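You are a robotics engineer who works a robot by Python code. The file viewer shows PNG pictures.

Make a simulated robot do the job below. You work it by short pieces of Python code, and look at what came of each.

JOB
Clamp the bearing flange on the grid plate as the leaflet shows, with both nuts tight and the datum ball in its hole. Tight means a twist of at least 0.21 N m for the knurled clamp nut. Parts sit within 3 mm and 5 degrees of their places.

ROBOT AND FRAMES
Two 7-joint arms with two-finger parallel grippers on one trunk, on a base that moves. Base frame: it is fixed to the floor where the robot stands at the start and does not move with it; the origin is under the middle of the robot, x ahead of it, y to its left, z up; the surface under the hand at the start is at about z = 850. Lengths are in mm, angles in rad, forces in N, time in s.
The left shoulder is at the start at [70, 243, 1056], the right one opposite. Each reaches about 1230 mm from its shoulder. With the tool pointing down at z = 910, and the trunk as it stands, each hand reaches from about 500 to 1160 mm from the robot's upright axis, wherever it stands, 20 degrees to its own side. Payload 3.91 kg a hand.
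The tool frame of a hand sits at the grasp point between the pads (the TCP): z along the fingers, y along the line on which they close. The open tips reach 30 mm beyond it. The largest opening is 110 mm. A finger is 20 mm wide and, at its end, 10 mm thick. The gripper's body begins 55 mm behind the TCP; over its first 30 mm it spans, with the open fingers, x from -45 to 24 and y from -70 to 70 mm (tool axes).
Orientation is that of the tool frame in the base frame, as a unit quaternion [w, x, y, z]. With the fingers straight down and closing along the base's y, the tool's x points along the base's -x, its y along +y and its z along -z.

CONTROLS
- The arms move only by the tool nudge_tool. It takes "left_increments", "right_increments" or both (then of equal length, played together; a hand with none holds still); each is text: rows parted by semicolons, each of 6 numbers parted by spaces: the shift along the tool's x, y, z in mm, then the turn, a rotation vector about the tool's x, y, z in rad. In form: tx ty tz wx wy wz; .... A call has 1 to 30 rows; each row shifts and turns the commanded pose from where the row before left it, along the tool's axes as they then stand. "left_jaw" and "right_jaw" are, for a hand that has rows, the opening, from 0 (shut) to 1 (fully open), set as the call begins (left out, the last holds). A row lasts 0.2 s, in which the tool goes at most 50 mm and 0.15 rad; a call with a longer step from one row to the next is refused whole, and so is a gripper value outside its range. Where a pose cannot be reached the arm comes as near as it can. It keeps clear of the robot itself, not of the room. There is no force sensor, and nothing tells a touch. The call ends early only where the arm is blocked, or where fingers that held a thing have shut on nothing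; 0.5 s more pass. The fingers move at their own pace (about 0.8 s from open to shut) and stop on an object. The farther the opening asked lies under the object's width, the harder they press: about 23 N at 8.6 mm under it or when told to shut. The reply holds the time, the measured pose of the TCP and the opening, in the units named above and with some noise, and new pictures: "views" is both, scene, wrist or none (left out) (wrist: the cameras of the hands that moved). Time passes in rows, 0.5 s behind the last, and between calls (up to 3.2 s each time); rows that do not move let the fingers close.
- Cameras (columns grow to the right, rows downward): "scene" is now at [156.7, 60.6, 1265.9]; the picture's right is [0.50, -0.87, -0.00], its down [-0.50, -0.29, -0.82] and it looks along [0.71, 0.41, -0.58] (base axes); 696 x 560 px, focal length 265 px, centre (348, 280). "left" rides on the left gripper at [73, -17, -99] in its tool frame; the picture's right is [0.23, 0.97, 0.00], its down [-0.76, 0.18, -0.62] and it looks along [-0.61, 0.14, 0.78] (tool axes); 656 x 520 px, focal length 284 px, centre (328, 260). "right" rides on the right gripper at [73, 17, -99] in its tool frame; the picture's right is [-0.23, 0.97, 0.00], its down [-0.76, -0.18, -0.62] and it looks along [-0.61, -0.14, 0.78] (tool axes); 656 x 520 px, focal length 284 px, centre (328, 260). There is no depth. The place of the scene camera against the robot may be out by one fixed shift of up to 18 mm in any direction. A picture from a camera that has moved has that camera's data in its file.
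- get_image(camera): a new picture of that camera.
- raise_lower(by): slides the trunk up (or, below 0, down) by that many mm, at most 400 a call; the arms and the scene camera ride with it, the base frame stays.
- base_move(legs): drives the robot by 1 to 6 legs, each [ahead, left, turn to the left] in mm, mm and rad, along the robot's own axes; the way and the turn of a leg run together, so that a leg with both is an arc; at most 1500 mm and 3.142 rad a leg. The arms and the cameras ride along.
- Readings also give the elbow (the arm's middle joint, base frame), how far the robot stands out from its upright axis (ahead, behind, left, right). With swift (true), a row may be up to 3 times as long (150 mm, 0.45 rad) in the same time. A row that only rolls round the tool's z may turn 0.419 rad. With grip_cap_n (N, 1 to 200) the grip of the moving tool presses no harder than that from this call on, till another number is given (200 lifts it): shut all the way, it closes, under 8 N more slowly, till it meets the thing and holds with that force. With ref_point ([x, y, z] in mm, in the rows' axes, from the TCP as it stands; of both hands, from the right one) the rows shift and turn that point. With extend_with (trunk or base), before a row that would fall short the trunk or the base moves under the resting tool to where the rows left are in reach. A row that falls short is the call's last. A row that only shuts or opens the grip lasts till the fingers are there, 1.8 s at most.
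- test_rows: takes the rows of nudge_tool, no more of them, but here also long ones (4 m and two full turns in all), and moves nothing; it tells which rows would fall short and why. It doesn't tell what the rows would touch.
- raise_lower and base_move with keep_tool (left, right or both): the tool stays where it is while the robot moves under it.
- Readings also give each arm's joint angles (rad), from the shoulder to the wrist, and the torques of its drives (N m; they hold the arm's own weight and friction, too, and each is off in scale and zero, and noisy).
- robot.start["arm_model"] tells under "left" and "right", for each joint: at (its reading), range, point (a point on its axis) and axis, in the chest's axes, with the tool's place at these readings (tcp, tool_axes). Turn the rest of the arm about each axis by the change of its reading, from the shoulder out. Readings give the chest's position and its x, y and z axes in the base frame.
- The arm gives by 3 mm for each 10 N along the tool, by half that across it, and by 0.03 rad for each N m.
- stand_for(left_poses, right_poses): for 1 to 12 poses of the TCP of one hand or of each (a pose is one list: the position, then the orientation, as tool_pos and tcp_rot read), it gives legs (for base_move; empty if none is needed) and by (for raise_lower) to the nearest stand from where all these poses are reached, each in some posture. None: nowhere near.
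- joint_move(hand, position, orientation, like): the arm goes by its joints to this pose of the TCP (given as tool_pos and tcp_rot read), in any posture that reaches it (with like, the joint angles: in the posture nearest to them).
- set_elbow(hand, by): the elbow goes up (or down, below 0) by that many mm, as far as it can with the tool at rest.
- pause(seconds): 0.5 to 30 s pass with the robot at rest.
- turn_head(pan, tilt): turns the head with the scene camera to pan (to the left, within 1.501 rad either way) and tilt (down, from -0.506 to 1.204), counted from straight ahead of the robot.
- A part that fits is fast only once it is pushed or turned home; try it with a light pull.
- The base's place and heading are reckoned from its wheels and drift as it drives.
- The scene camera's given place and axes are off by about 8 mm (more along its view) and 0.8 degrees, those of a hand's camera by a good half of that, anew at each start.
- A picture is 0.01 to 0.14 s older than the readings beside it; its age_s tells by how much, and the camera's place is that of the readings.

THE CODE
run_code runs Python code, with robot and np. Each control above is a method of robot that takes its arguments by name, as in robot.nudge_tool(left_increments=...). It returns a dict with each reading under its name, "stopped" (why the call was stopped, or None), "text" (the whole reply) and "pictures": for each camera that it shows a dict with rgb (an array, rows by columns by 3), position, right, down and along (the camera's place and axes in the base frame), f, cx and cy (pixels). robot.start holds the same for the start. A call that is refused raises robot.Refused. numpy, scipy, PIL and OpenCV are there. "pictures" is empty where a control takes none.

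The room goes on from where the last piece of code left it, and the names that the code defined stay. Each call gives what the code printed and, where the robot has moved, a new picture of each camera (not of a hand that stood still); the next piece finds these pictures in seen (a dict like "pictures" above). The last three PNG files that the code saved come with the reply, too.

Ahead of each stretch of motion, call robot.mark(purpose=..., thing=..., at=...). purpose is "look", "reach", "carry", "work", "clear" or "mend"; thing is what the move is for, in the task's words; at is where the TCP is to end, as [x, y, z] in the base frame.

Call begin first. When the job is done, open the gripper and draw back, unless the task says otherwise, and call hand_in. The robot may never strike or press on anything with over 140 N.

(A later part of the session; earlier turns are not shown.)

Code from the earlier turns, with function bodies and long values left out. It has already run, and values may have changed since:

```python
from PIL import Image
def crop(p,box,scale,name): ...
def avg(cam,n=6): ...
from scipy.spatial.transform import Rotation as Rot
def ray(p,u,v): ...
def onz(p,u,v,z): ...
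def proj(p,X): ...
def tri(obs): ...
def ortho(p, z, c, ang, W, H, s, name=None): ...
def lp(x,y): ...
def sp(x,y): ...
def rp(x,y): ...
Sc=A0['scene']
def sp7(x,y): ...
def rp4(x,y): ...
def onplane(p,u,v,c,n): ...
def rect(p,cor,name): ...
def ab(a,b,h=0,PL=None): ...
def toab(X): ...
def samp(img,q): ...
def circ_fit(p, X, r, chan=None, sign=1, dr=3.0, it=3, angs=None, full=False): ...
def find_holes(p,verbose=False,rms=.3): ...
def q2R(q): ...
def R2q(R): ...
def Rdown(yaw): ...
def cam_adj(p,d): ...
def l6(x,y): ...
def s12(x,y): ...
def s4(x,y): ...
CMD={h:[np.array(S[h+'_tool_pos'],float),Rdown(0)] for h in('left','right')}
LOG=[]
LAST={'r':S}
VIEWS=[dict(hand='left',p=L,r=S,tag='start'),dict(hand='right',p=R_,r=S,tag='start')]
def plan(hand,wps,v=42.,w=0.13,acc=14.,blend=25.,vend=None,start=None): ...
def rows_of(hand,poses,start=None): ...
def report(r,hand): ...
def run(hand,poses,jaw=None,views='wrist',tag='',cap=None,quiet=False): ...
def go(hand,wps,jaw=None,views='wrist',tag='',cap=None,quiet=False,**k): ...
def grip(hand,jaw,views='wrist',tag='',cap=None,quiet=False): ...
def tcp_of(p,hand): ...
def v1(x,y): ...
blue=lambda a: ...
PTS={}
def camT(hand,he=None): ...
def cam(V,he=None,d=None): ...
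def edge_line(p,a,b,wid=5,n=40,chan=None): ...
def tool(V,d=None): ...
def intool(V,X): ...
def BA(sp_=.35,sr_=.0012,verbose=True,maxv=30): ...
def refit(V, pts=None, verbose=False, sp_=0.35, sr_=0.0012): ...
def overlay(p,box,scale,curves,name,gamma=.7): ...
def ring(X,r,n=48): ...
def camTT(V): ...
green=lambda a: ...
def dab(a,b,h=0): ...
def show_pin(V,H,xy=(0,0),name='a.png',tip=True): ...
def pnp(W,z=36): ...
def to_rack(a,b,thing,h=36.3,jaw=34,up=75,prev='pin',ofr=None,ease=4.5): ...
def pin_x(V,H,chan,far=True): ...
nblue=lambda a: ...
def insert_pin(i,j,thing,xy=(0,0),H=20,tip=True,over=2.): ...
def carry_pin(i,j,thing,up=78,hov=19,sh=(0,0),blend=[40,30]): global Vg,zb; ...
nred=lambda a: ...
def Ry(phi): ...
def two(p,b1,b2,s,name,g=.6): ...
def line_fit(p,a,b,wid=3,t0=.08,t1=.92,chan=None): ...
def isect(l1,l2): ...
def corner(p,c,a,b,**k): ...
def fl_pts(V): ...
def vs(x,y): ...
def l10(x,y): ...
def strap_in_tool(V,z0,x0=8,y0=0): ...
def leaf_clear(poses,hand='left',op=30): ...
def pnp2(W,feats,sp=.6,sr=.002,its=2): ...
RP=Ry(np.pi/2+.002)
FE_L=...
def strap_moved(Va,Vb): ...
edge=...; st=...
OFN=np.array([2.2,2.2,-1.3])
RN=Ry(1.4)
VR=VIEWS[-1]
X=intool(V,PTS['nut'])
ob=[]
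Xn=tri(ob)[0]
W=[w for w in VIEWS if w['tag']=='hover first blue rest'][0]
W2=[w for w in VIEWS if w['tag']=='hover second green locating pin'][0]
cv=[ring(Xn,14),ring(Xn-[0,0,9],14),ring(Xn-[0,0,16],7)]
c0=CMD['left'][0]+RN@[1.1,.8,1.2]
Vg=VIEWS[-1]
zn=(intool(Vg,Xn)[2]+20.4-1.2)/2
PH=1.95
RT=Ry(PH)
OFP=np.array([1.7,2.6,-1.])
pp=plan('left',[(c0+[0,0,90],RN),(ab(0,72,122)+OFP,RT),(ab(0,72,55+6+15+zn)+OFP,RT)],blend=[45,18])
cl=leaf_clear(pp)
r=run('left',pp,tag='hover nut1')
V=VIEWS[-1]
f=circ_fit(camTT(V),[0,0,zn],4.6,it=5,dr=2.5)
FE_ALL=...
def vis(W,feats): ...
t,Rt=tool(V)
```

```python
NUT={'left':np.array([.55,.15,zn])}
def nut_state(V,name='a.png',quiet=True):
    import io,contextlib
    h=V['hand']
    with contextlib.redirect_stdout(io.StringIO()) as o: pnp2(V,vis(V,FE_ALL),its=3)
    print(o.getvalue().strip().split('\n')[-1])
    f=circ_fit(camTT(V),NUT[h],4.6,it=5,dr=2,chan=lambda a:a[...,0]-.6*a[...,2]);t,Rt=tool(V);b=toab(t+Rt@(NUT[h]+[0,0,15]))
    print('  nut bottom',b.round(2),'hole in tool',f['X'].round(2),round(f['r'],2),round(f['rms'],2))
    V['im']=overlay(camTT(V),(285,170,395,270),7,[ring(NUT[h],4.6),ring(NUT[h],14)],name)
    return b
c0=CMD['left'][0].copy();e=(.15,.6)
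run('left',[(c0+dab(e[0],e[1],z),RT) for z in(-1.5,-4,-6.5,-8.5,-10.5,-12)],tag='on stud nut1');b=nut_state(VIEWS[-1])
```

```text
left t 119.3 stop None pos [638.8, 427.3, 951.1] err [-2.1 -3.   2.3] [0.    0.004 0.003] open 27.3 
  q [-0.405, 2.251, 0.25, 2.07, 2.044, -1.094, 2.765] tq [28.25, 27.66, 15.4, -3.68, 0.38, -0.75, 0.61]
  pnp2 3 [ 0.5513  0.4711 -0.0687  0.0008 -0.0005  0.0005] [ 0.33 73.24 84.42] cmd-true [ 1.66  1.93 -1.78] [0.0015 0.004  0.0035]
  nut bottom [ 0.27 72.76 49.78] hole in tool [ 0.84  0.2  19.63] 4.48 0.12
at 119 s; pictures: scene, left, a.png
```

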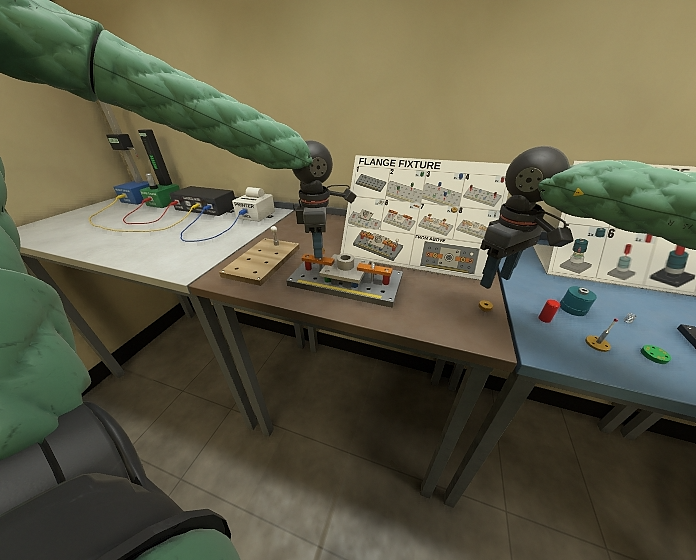

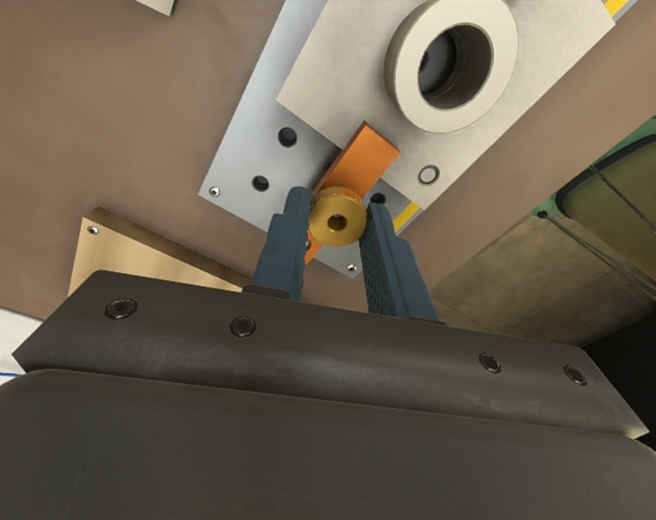

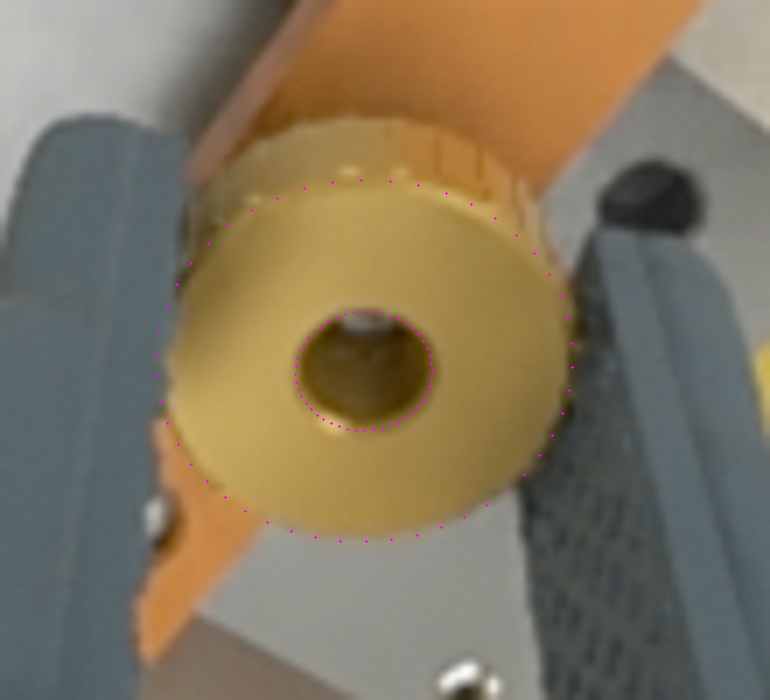

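```python
c0=CMD['left'][0].copy();e=(-.1,-.4)
run('left',[(c0+dab(e[0],e[1],z),RT) for z in(-2,-4,-5.5)],tag='thread nut1');b=nut_state(VIEWS[-1])
```

```text
left t 120.1 stop None pos [638.6, 428.8, 946.9] err [-2.3 -1.1  3.6] [0.001 0.002 0.003] open 27.3 
  q [-0.41, 2.251, 0.248, 2.072, 2.037, -1.086, 2.768] tq [25.64, 27.89, 11.62, -1.08, 0.49, -0.88, 0.57]
  pnp2 3 [ 0.3031 -0.3067 -0.3788  0.0004 -0.0002  0.0009] [-0.38 73.07 80.21] cmd-true [ 2.29  1.84 -3.07] [0.0015 0.001  0.004 ]
  nut bottom [-0.34 72.56 45.57] hole in tool [ 1.22  0.09 19.63] 4.43 0.09
at 120 s; pictures: scene, left, a.png
```

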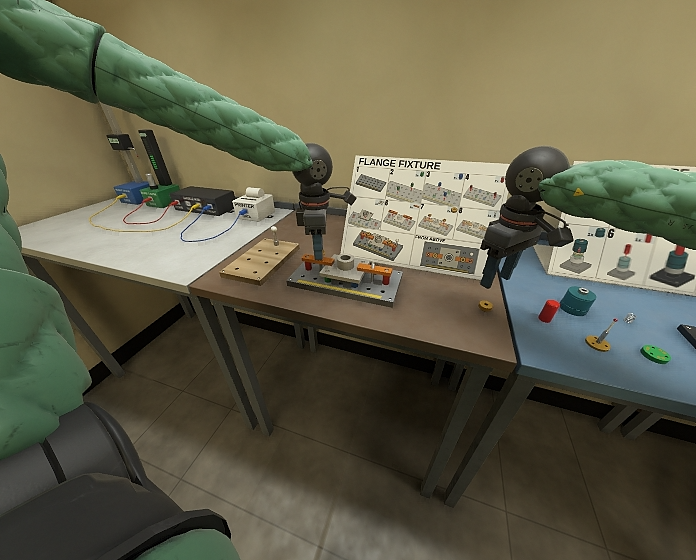

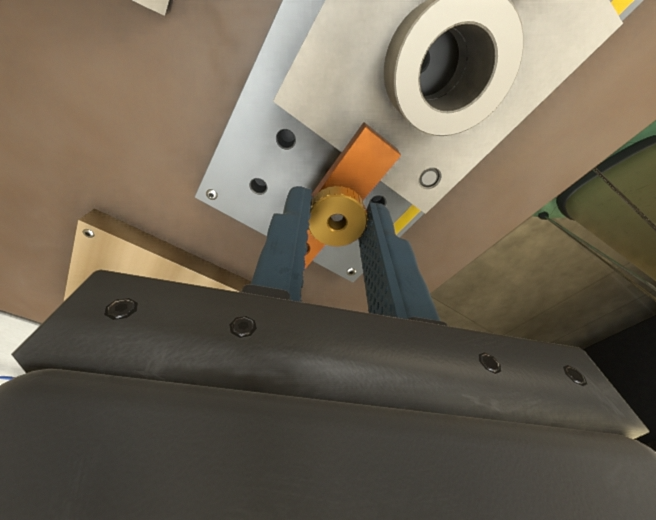

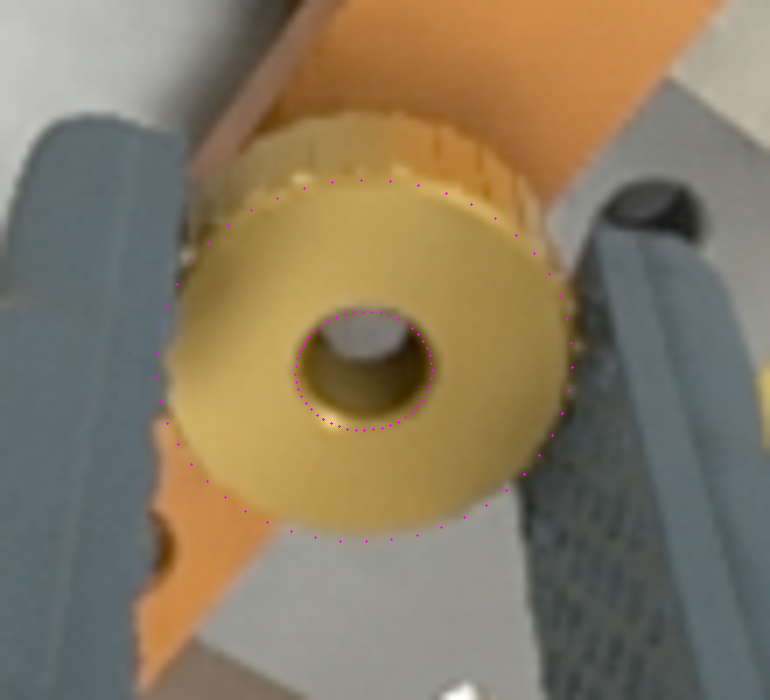

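```python
def turn(hand,ang,feed=0.,axis=(0,0),jaw=None,tag='turn',views='wrist',step=.40,shift=np.zeros(3),lead=0,quiet=False):
    p0,R0_=CMD[hand];ax=np.array([axis[0],axis[1],0.]);cen=p0+R0_@ax
    n=max(1,int(np.ceil(abs(ang)/step+.8))) if abs(ang)>step else 1
    w=np.ones(n)
    if n>2: w[0]=w[-1]=.6
    fr=np.cumsum(w)/w.sum();poses=[(p0,R0_)]*lead
    for k in fr:
        Rk=R0_@Rot.from_rotvec([0,0,ang*k]).as_matrix();poses.append((cen-Rk@ax+[0,0,-feed*k]+np.asarray(shift)*k,Rk))
    assert leaf_clear(poses,hand,42).min()>15
    return run(hand,poses,jaw=jaw,tag=tag,views=views,quiet=quiet)
robot.mark(purpose='work',thing='left knurled clamp nut: screw down',at=list(ab(0,72,75)))
NUT['left']=np.array([.95,.1,zn])
try:
    r=turn('left',5.6,feed=2.2,axis=(.95,.1),tag='turn1 nut1');b=nut_state(VIEWS[-1])
except robot.Refused as ex: print(ex)
```

```text
left t 123.5 stop None pos [637.2, 427.2, 945.1] err [-3.3 -2.2  4. ] [-0.002  0.002  0.004] open 27.3 
  q [-0.728, 1.957, 0.75, 2.073, 1.808, -1.419, -2.698] tq [22.84, 27.22, 14.51, 1.4, 0.6, -0.83, 0.37]
  pnp2 4 [ 0.2034  0.4652 -0.509   0.0009  0.0001  0.0018] [-0.92 72.69 78.87] cmd-true [ 2.31  1.85 -3.93] [-0.0003  0.0024  0.0062]
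  nut bottom [-0.22 72.15 44.23] hole in tool [ 0.88  0.31 19.63] 4.41 0.09
at 124 s; pictures: scene, left, a.png
```

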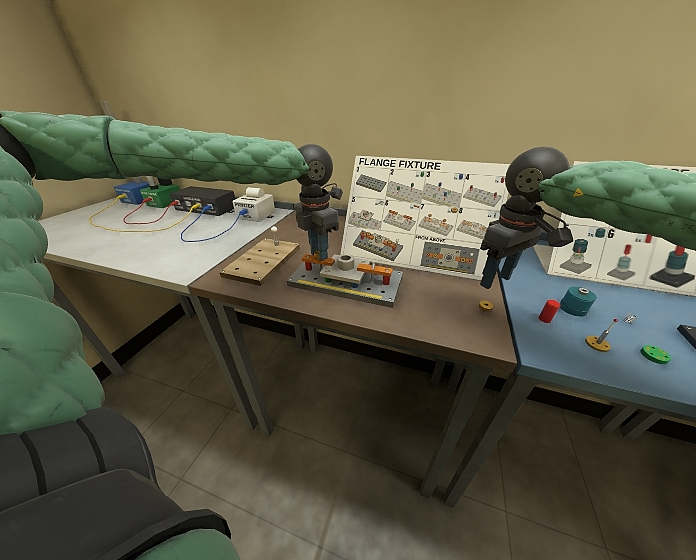

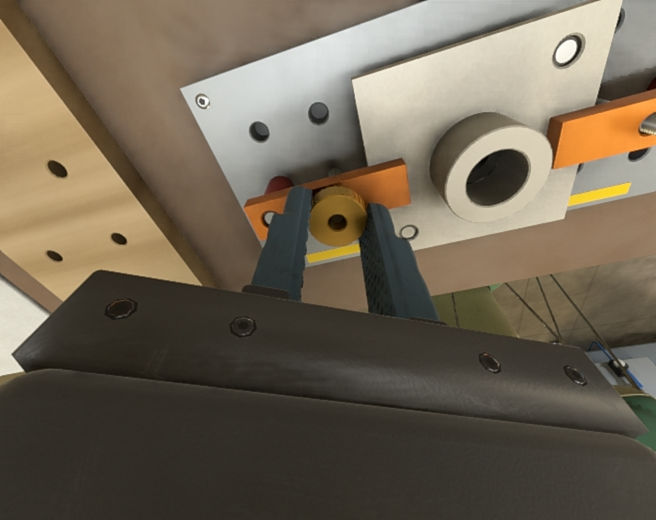

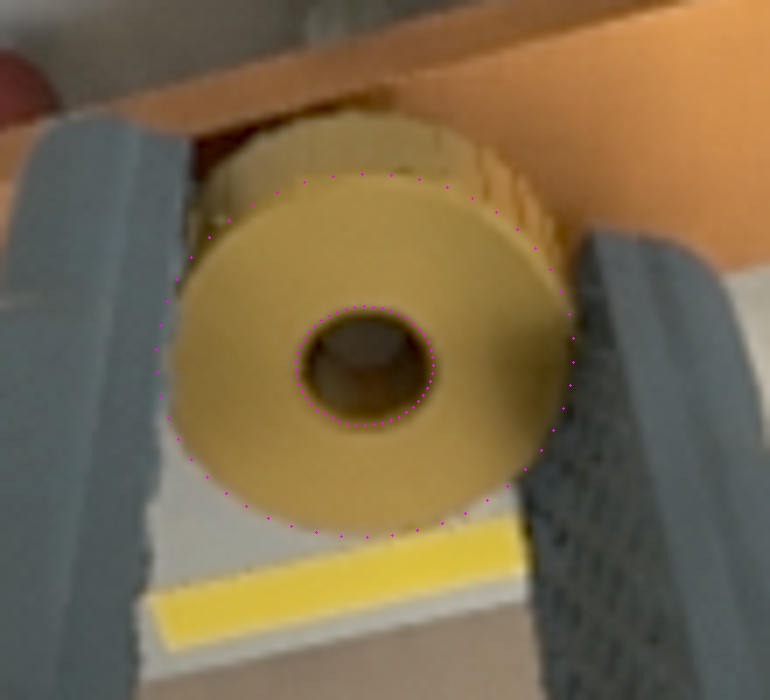

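```python
RT=Ry(PH)
r=turn('left',-5.6,feed=-2.0,axis=(.95,.1),jaw=37,lead=2,shift=RT@[.7,0,0],tag='back1 nut1');b=nut_state(VIEWS[-1])
```

```text
left t 127.9 stop None pos [640.1, 428.0, 944.5] err [-1.2 -1.3  1.4] [-0.003 -0.001  0.005] open 36.8 
  q [-0.419, 2.238, 0.258, 2.073, 2.025, -1.089, 2.78] tq [28.86, 28.82, 14.39, -1.4, 0.69, -0.95, 0.69]
  pnp2 3 [-0.4556  0.2035 -0.7905  0.0005  0.0006  0.0008] [ 0.55 72.77 77.5 ] cmd-true [ 1.71  1.36 -0.56] [-0.0024 -0.0002  0.0069]
  nut bottom [ 0.8  71.77 42.86] hole in tool [-0.35  0.99 19.63] 4.51 0.1
at 128 s; pictures: scene, left, a.png
```

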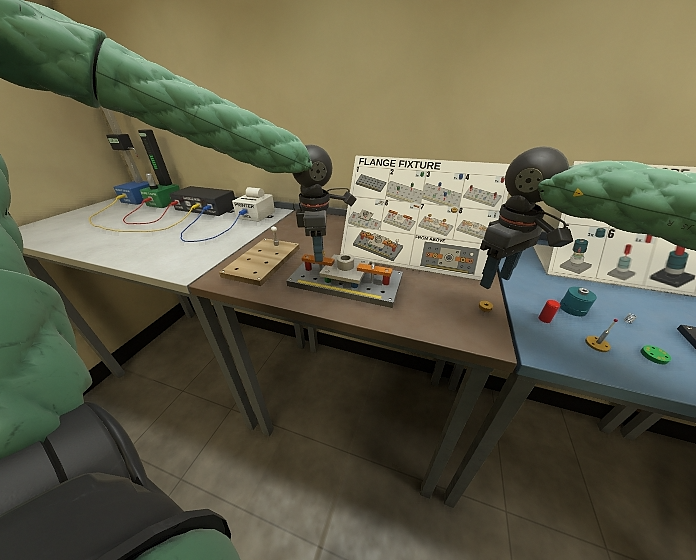

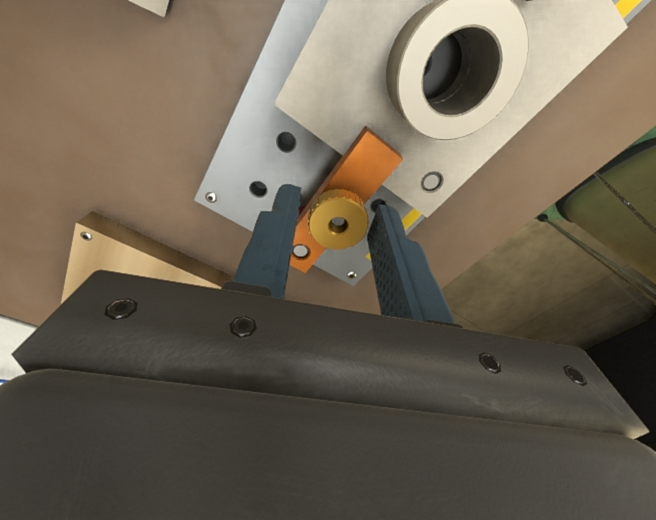

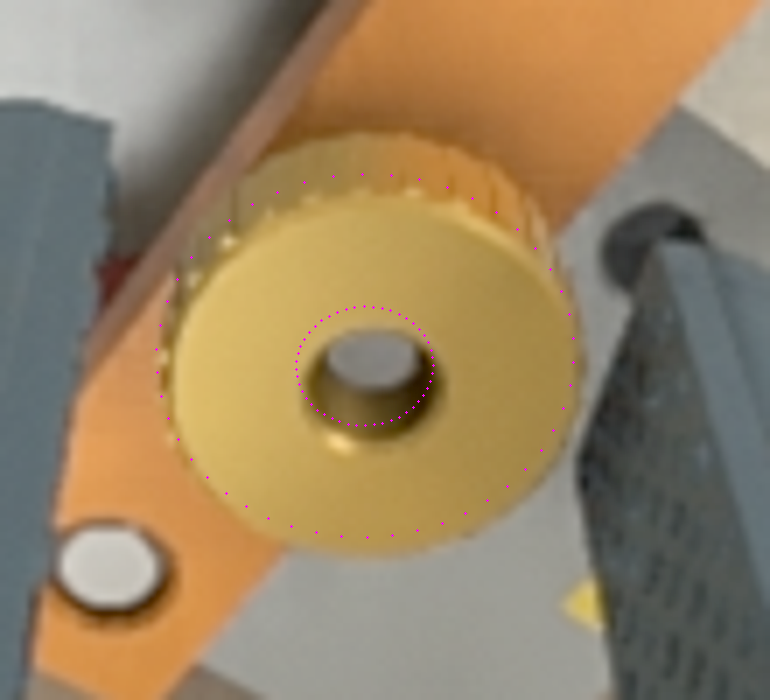

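```python
def nut_h(V,b_):
    c_=cam(V);t,Rt=tool(V);X0=t+Rt@NUT[V['hand']];X0[:2]=ab(0,b_)[:2]
    u=(X0-c_['position'])[:2];u/=np.linalg.norm(u);a0=np.arctan2(u[1],u[0])
    f=circ_fit(c_,X0,4.6,it=5,dr=2,chan=lambda a:a[...,0]-.6*a[...,2])
    d=ray(c_,*f['uv']);s=((X0-c_['position'])[:2]@u)/(d[:2]@u);h=toab(c_['position']+d*s)[2]
    print('  nut top from hole',round(h,2));return h
for W in VIEWS[-4:]: nut_h(W,72)
r=run('left',[(CMD['left'][0]+dab(-.5,-.7,.8),RT)]*2,jaw=0,views=None,quiet=True)
NUT['left']=np.array([0,0,zn])
r=turn('left',5.6,feed=1.6,tag='turn2 nut1');b=nut_state(VIEWS[-1]);nut_h(VIEWS[-1],72)
s_=avg('scene',4);crop(s_,(295,240,345,280),24,'b.png')
```

```text
nut top from hole 64.95
  nut top from hole 60.51
  nut top from hole 59.8
  nut top from hole 59.27
left t 132.0 stop None pos [638.8, 426.2, 944.2] err [-2.1 -2.3  1.9] [-0.002  0.    -0.004] open 26.8 
  q [-0.737, 1.955, 0.757, 2.075, 1.803, -1.417, -2.704] tq [26.54, 23.84, 17.0, 1.97, 1.32, -1.52, 0.59]
  pnp2 4 [-0.2255  0.2717 -1.2232  0.0004  0.0009  0.0013] [ 0.22 72.05 76.58] cmd-true [ 1.54  1.34 -0.45] [-0.0012  0.0007 -0.0019]
  nut bottom [ 0.19 72.02 41.95] hole in tool [-1.39  0.39 19.63] 4.55 0.07
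  nut top from hole 58.99
at 132 s; pictures: scene, left, a.png, b.png
```

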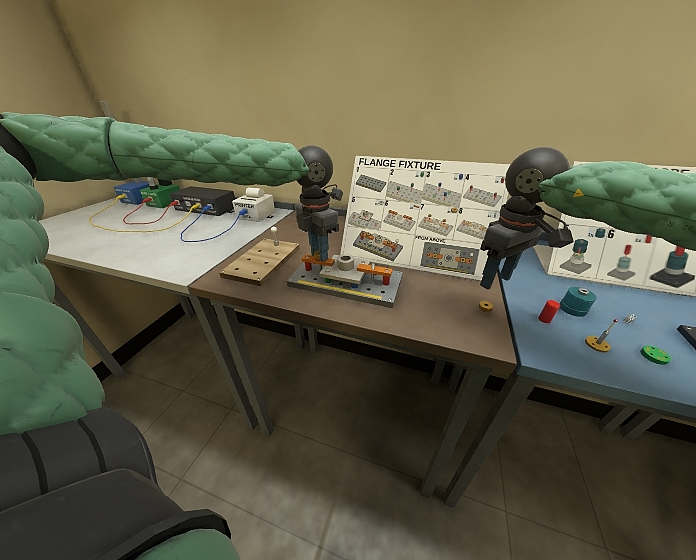

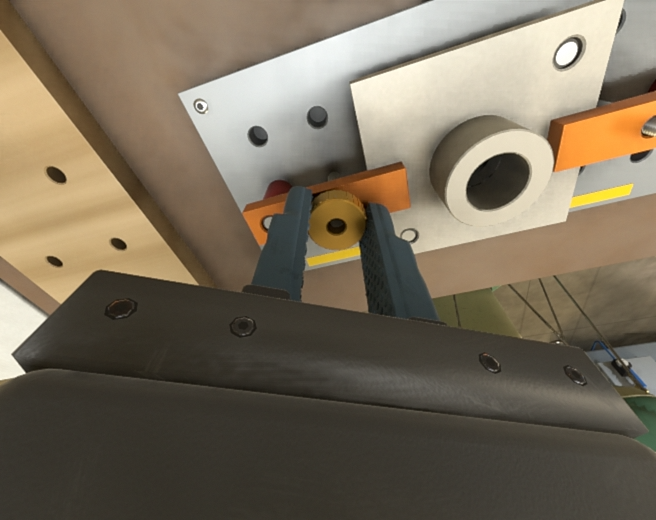

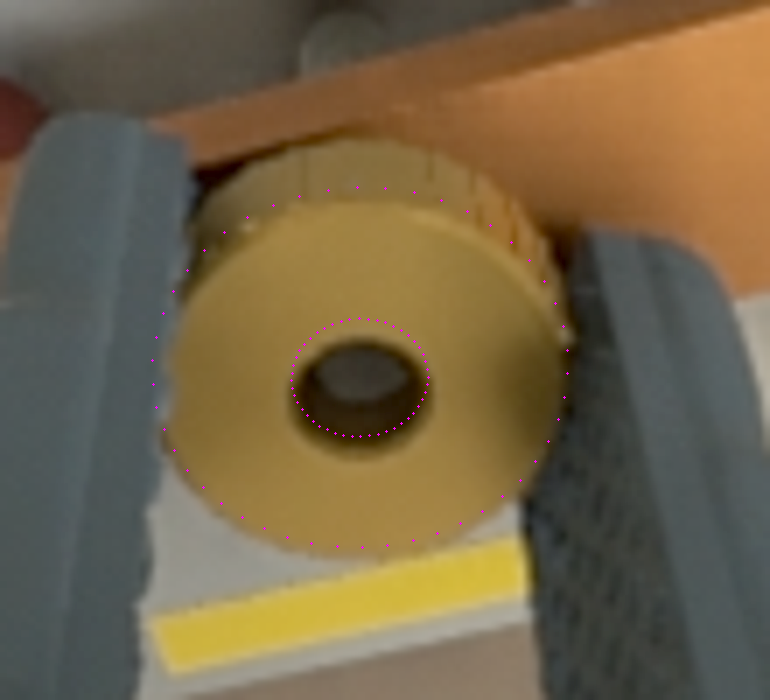

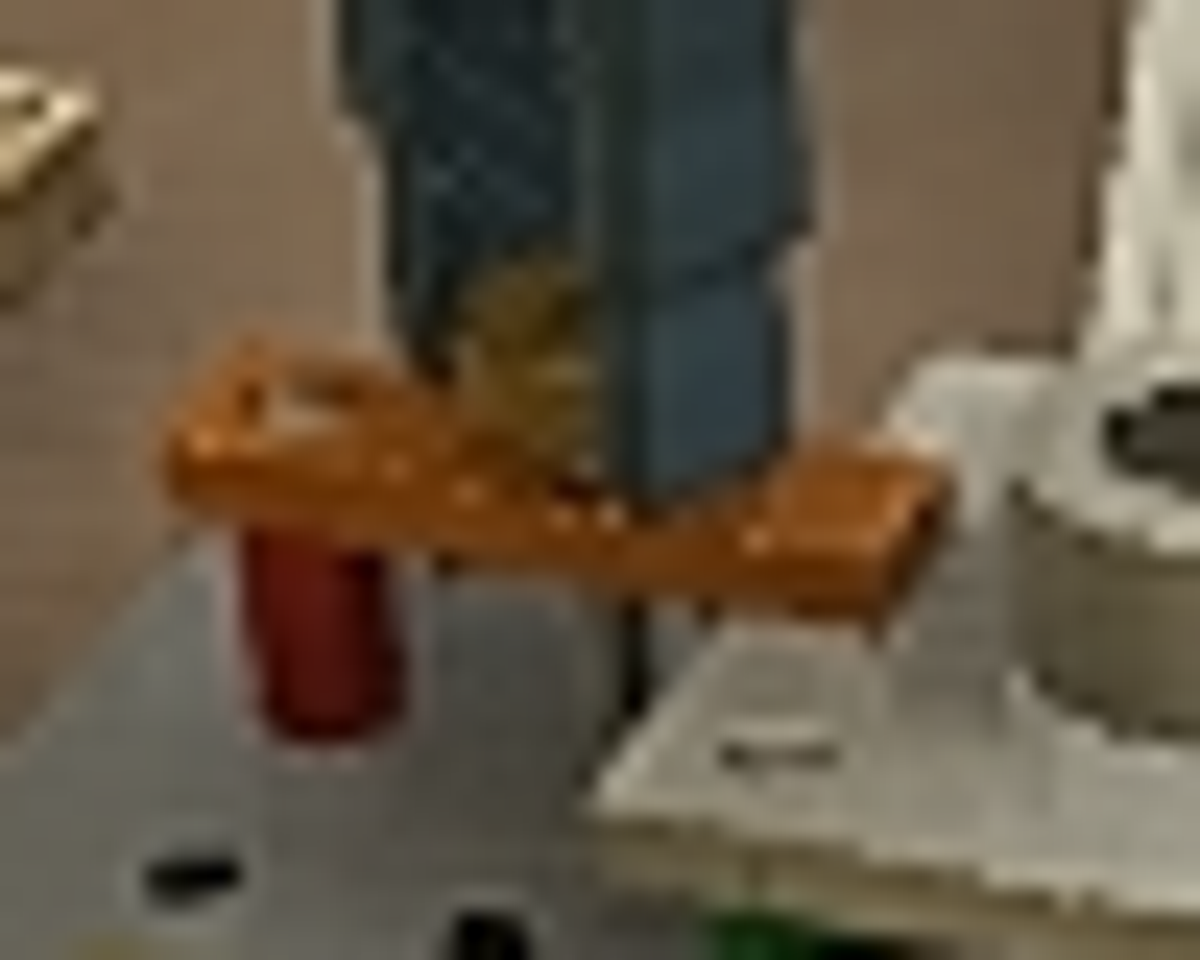

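```python
def nut_rel(V):
    # nut's top face above the stud's top, from the two circles seen in the tool frame
    cT=camTT(V);t,Rt=tool(V);b_=72 if V['hand']=='left' else -72
    Xs=Rt.T@(ab(0,b_,55)-t)
    fs=circ_fit(cT,Xs,3,sign=-1,dr=1.2,it=1,chan=lambda a:a[...,2],angs=np.pi-.27+np.linspace(-.7,.7,12))
    u=np.array([-np.cos(.27),np.sin(.27)])
    es=np.median(np.linalg.norm(fs['E']-Xs[:2],axis=1))-3
    return es
def stroke(hand,k,ang=5.8,back=5.7,rise=0.,feed=1.15,b_=72):
    turn(hand,-back,feed=-rise,jaw=37,lead=2,tag='back%d'%k);V=VIEWS[-1];nut_state(V,None);h=nut_h(V,b_);i1=V['im']
    t,Rt=tool(V);e=np.array([0,b_])-toab(t+Rt@[0,0,25])[:2];dz=np.clip(h+19.5-toab(t)[2],-1.5,1.5);print('  corr',e.round(2),round(dz,2))
    assert np.linalg.norm(e)<2.5
    run(hand,[(CMD[hand][0]+dab(*(e*.7),dz*.7),CMD[hand][1])]*2,jaw=0,tag='grip%d'%k,quiet=True)
    turn(hand,ang,feed=feed,tag='turn%d'%k);V=VIEWS[-1];nut_state(V,None);nut_h(V,b_)
    Image.fromarray(np.hstack([i1,V['im']])).save('a.png')
stroke('left',3,rise=.8)
```

```text
left t 136.3 stop None pos [640.8, 425.9, 945.0] err [-0.1 -2.6  1.9] [-0.004  0.002  0.004] open 36.7 
  q [-0.421, 2.246, 0.257, 2.072, 2.032, -1.084, 2.875] tq [28.79, 27.84, 14.64, -1.87, 0.57, -0.96, 0.51]
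  pnp2 3 [-0.5319  0.1837 -0.5643  0.0008  0.0005  0.0012] [ 0.86 71.04 77.35] cmd-true [ 0.71  2.2  -0.41] [-0.0028  0.0024  0.0045]
  nut bottom [ 0.76 70.96 42.72] hole in tool [-1.55  0.27 19.63] 4.39 0.1
  nut top from hole 58.18
  corr [-0.79  1.01] 0.33
left t 140.9 stop None pos [639.7, 427.2, 943.9] err [-0.6 -1.9  1.7] [-0.002  0.002 -0.003] open 27.0 
  q [-0.745, 1.951, 0.771, 2.073, 1.801, -1.424, -2.803] tq [25.92, 25.84, 16.84, 1.71, 0.97, -1.57, 0.42]
  pnp2 4 [-0.4664 -0.414  -0.5059  0.      0.0005  0.0011] [ 0.44 71.95 76.57] cmd-true [ 0.62  1.98 -0.56] [-0.0014  0.0016 -0.0036]
  nut bottom [ 0.37 71.91 41.94] hole in tool [-0.57  0.09 19.63] 4.44 0.12
  nut top from hole 57.22
at 141 s; pictures: scene, left, a.png
```

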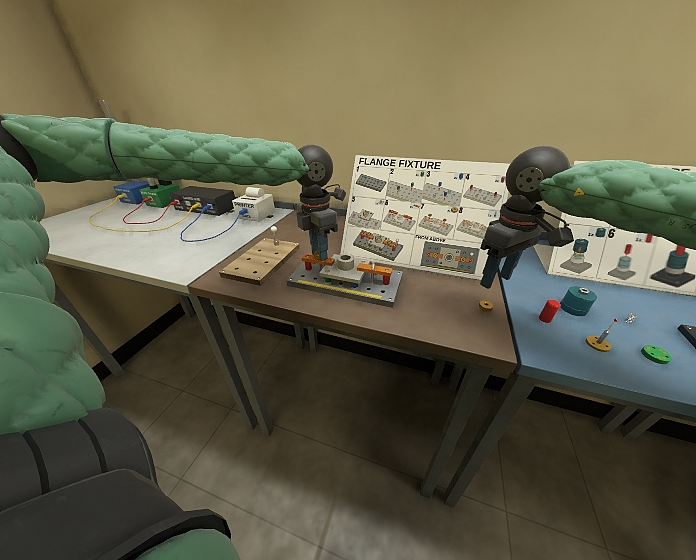

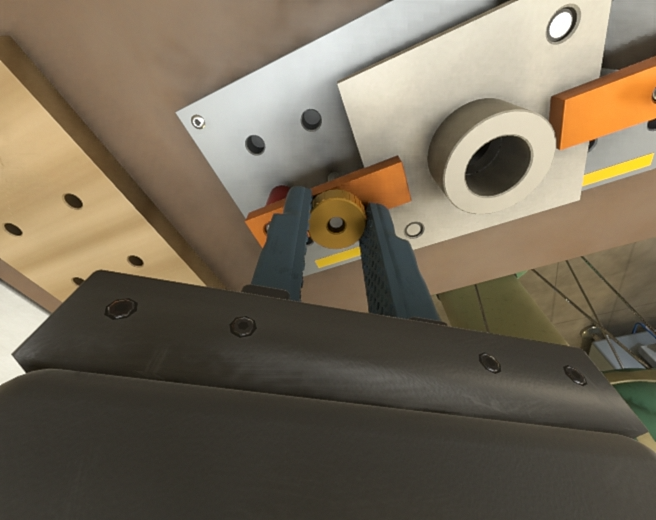

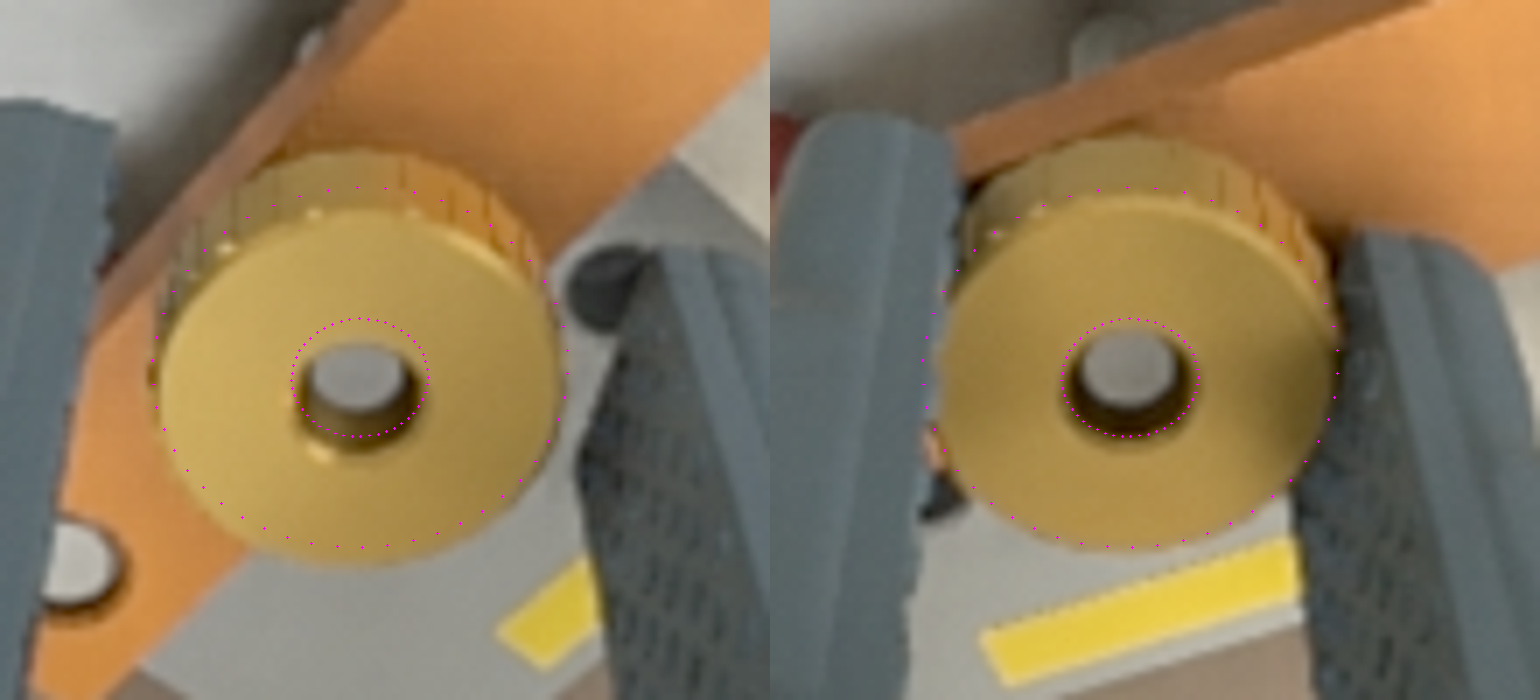

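```python
stroke('left',4,back=5.8)
s_=avg('scene',4);crop(s_,(295,240,345,280),24,'b.png')
```

```text
left t 145.4 stop None pos [638.9, 426.9, 942.0] err [-1.4 -2.2 -0.2] [-0.002  0.001  0.004] open 37.1 
  q [-0.424, 2.231, 0.265, 2.075, 2.018, -1.094, 2.885] tq [27.98, 29.42, 15.5, -1.99, 0.7, -1.15, 0.76]
  pnp2 3 [ 0.1529  0.5253  0.325   0.0012 -0.0002  0.0015] [-0.78 72.14 75.67] cmd-true [1.85 2.04 0.34] [-0.0015  0.0009  0.0057]
  nut bottom [-0.82 72.09 41.04] hole in tool [ 0.02 -0.5  19.63] 4.46 0.1
  nut top from hole 56.84
  corr [ 0.81 -0.1 ] 0.67
left t 150.0 stop None pos [637.9, 427.3, 940.9] err [-2.9 -1.8 -0.6] [-0.001  0.004  0.001] open 26.8 
  q [-0.745, 1.953, 0.768, 2.073, 1.803, -1.422, -2.8] tq [28.86, 26.89, 18.89, 0.28, 0.56, -1.11, 0.61]
  pnp2 4 [ 0.7702  0.6751 -0.3577  0.0005 -0.0003  0.0007] [-0.01 72.21 75.4 ] cmd-true [ 1.68  1.86 -0.07] [-0.0002  0.0042  0.0018]
  nut bottom [-0.16 72.23 40.76] hole in tool [-0.06  0.18 19.63] 4.47 0.15
  nut top from hole 56.2
at 150 s; pictures: scene, a.png, b.png
```

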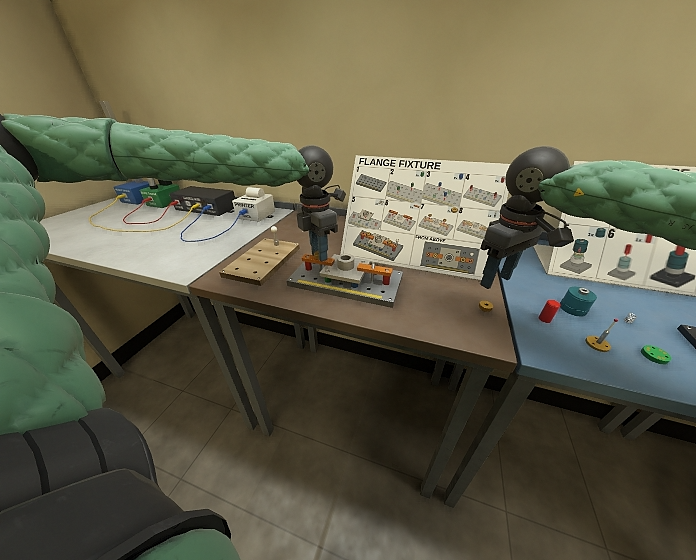

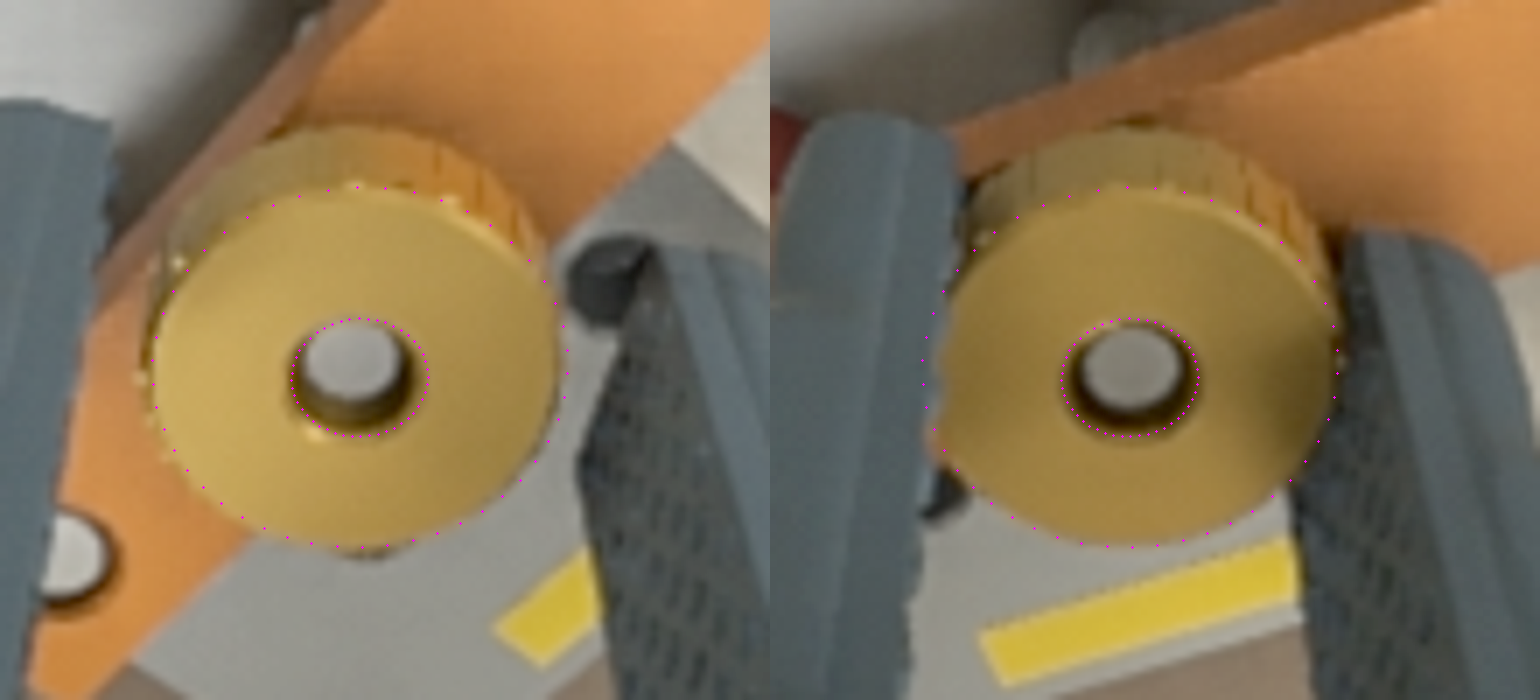

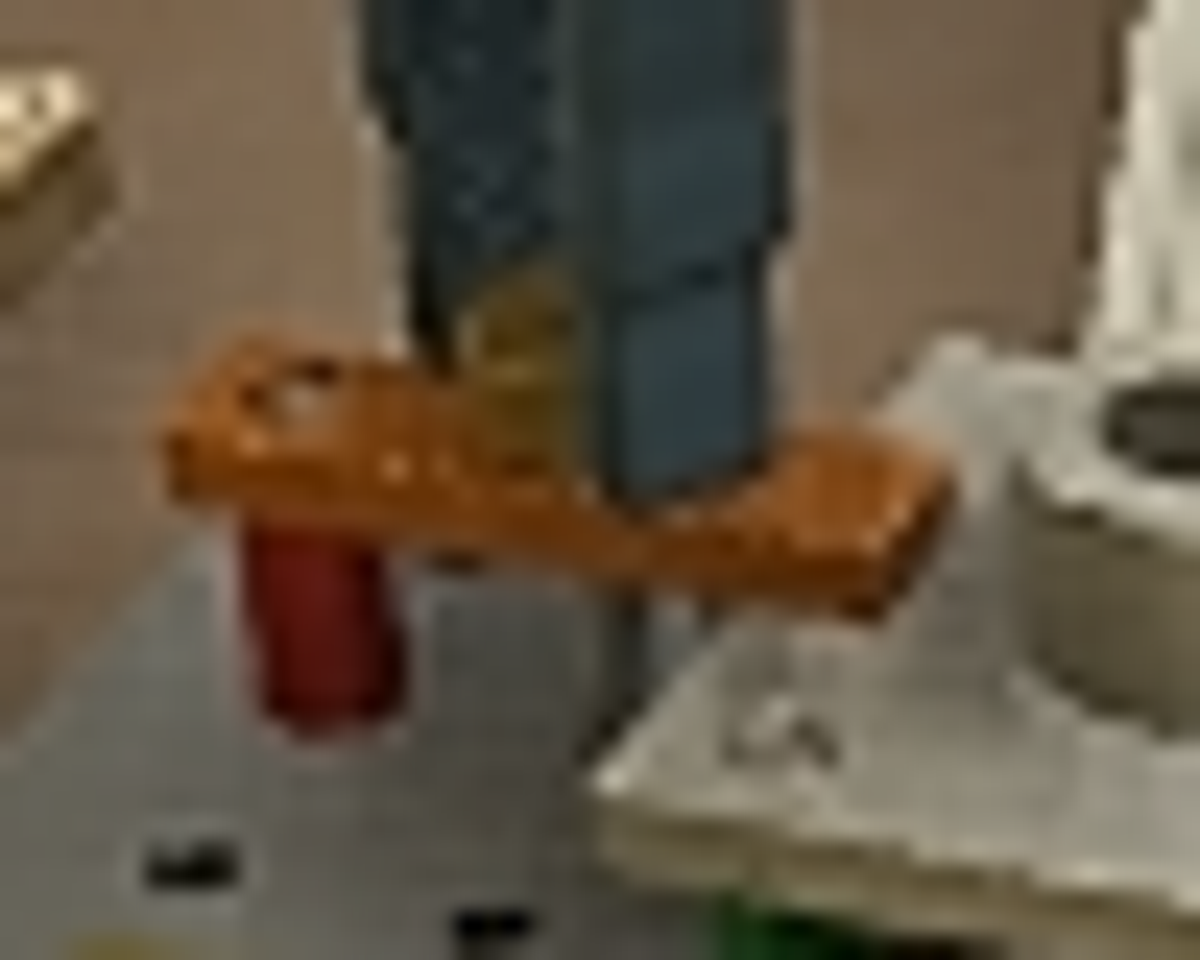

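```python
T7={h:np.array([l['r'][h+'_joint torques'][6] for l in LOG]) for h in('left','right')}
print({h:(T7[h].mean().round(3),T7[h].std().round(3)) for h in T7})
stroke('left',5,back=5.8,ang=1.45,feed=.3,rise=-.5)
def tq(hand): return LAST['r'][hand+'_joint torques'][6]
def lag(V): return Rot.from_matrix(tool(V)[1]@V['cmd'][1].T).as_rotvec()[2]
for k in range(3):
    if tq('left')<.33: print('torque seen');break
    turn('left',1.45,feed=.3,tag='turn5_%d'%k);V=VIEWS[-1];nut_state(V,'b.png');nut_h(V,72)
```

```text
{'left': (np.float64(0.569), np.float64(0.097)), 'right': (np.float64(-0.248), np.float64(0.099))}
left t 154.3 stop None pos [638.9, 427.2, 943.7] err [-1.9 -1.9  2.7] [-0.004  0.002  0.006] open 36.8 
  q [-0.433, 2.215, 0.284, 2.073, 2.005, -1.112, 2.892] tq [27.31, 28.3, 15.58, -1.1, 0.55, -1.08, 0.5]
  pnp2 3 [ 1.1215  0.4118 -0.5057  0.001  -0.0006  0.0007] [ 0.32 72.66 76.15] cmd-true [ 1.45  1.36 -1.32] [-0.003   0.0014  0.0074]
  nut bottom [ 0.25 72.56 41.52] hole in tool [ 0.81  0.46 19.63] 4.42 0.07
  nut top from hole 55.83
  corr [-0.27 -0.59] -0.82
left t 156.7 stop None pos [639.7, 426.6, 941.5] err [-1.  -2.1  1.4] [ 0.004 -0.    -0.002] open 27.0 
  q [-0.527, 2.086, 0.459, 2.077, 1.897, -1.253, 1.503] tq [28.19, 27.74, 15.4, 1.44, 1.64, -1.69, 0.4]
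  pnp2 4 [-0.3992  0.257  -0.3872  0.0013 -0.0008 -0.0012] [ 0.43 72.06 75.14] cmd-true [ 1.12  1.48 -1.18] [ 0.0062 -0.0015 -0.0027]
  nut bottom [ 0.52 72.26 40.51] hole in tool [ 0.7   0.06 19.63] 4.31 0.11
  nut top from hole 55.15
left t 158.1 stop None pos [639.1, 427.4, 941.9] err [-1.6 -1.3  2.1] [-0.001 -0.002  0.004] open 27.0 
  q [-0.611, 2.019, 0.583, 2.077, 1.848, -1.325, 0.084] tq [25.56, 29.64, 16.75, 2.31, 0.92, -1.32, 0.4]
  pnp2 3 [ 0.4269 -0.2639 -0.3032  0.0002 -0.0018 -0.0022] [ 0.01 71.75 75.23] cmd-true [ 1.47  1.86 -1.57] [-0.0007 -0.0039  0.003 ]
  nut bottom [ 0.13 71.7  40.59] hole in tool [ 0.2  -0.12 19.63] 4.41 0.13
  nut top from hole 55.58
left t 159.6 stop None pos [639.3, 427.2, 939.9] err [-1.4 -1.5  0.4] [0. 0. 0.] open 27.2 
  q [-0.688, 1.977, 0.688, 2.075, 1.819, -1.382, -1.356] tq [28.86, 28.56, 17.82, 1.37, 0.98, -0.7, 0.59]
  pnp2 5 [-0.1293  0.4133  0.1317  0.0003 -0.0002  0.    ] [ 0.32 72.39 73.97] cmd-true [ 1.29  1.18 -0.61] [-0.0002  0.0005  0.    ]
  nut bottom [ 0.3  72.38 39.33] hole in tool [-1.45  0.23 19.63] 4.65 0.1
  nut top from hole 55.94
left t 161.0 stop None pos [639.1, 427.1, 941.2] err [-1.6 -1.6  2. ] [0.    0.002 0.007] open 26.9 
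  q [-0.754, 1.948, 0.778, 2.075, 1.796, -1.428, -2.789] tq [29.3, 25.34, 17.15, 1.38, 0.51, -1.15, 0.28]
  pnp2 4 [-0.0359 -0.1117 -0.831   0.0005  0.0005  0.0016] [-0.12 72.23 74.43] cmd-true [ 1.69  1.42 -1.37] [0.0015 0.003  0.0086]
  nut bottom [-0.21 72.3  39.79] hole in tool [-0.18  0.32 19.63] 4.51 0.14
  nut top from hole 55.63
at 161 s; pictures: scene, a.png, b.png
```

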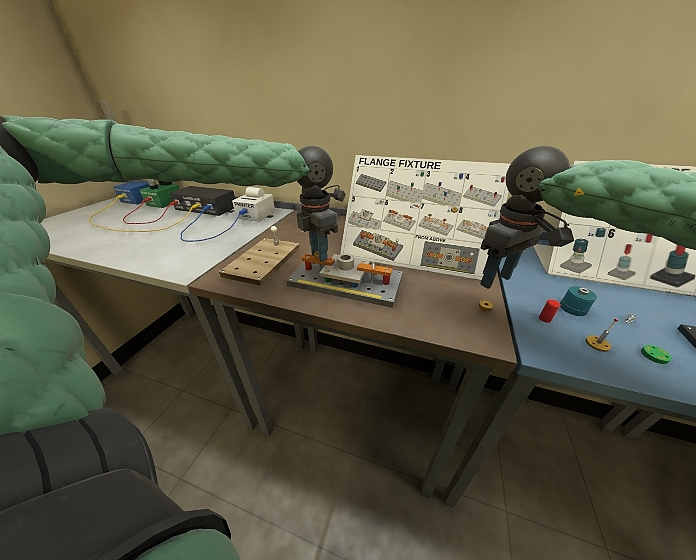

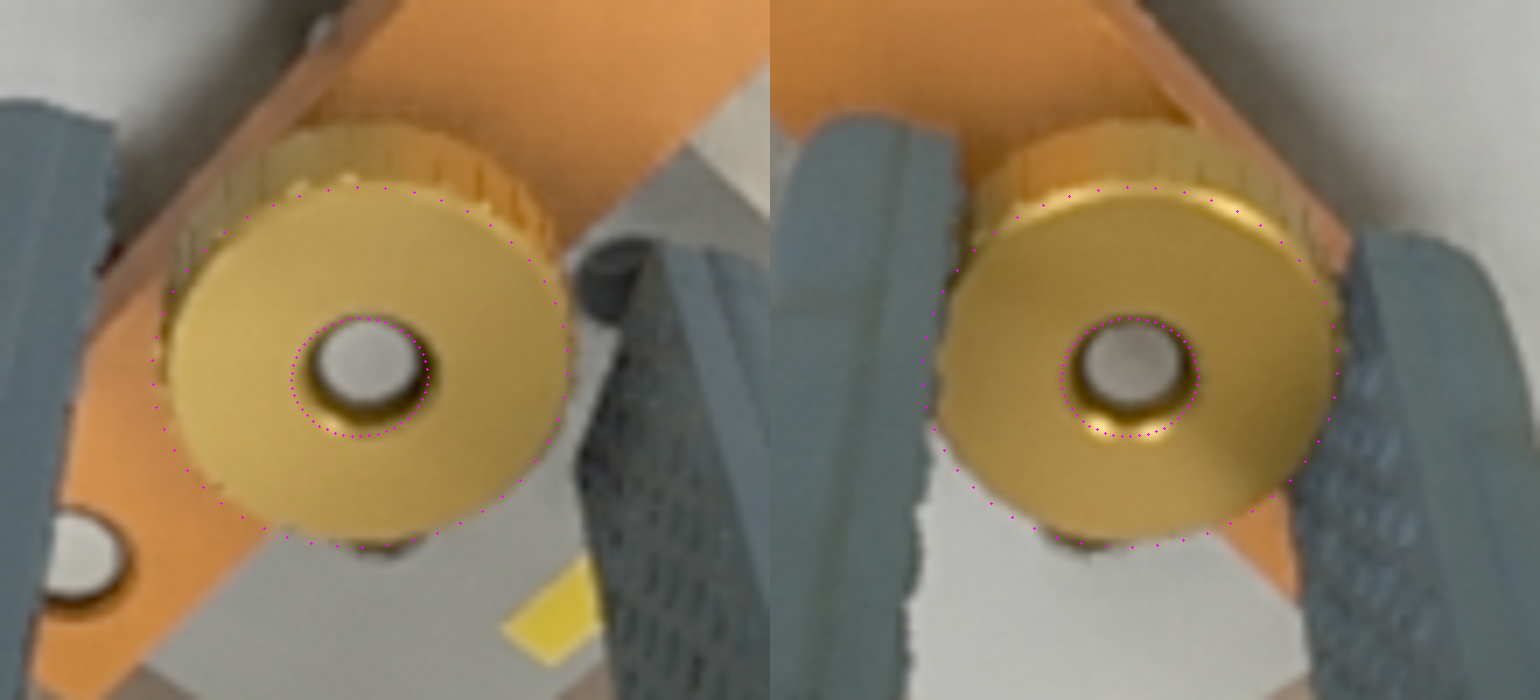

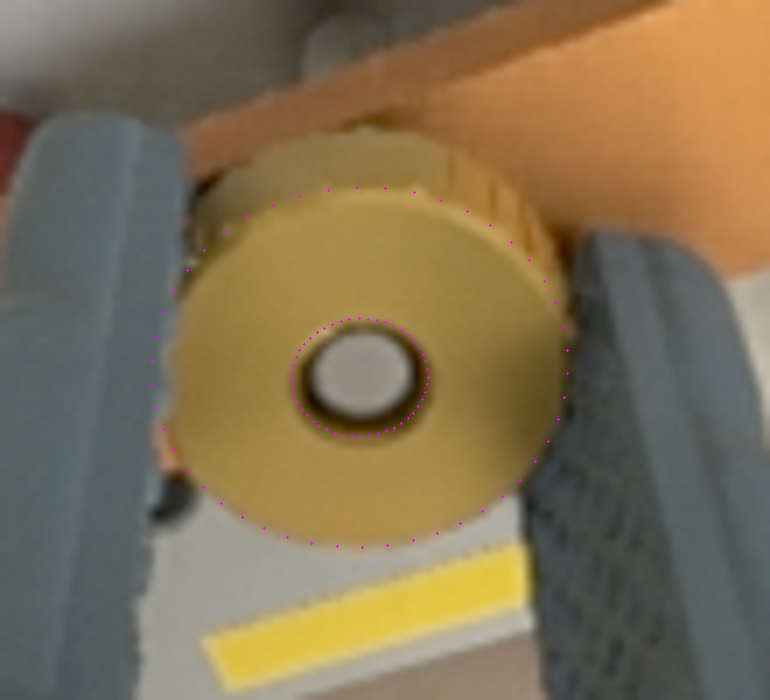

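```python
def hold_tq(hand,n=6):
    v=[];y=[]
    for i in range(n):
        r=robot.pause(seconds=.5);v.append(r[hand+'_joint torques'][6]);y.append(Rot.from_matrix(q2R(r[hand+'_tcp_rot'])@CMD[hand][1].T).as_rotvec()[2])
    print('tq',v,np.mean(v).round(3),'lag',np.round(y,4),'t',r['t']);return np.mean(v)
hold_tq('left')
Ws=[w for w in VIEWS if w['tag'] in('turn4','grip5','turn5','turn5_0','turn5_1','turn5_2')]
ims=[overlay(camTT(w),(303,180,373,252),8,[],None,gamma=1) for w in Ws]
Image.fromarray(np.vstack([np.hstack(ims[:3]),np.hstack(ims[3:])])).save('a.png')
```

```text
tq [0.42, 0.43, 0.35, 0.43, 0.43, 0.62] 0.447 lag [0.0049 0.0049 0.0049 0.0049 0.0049 0.0049] t 164.0
at 164 s; pictures: scene, a.png
```

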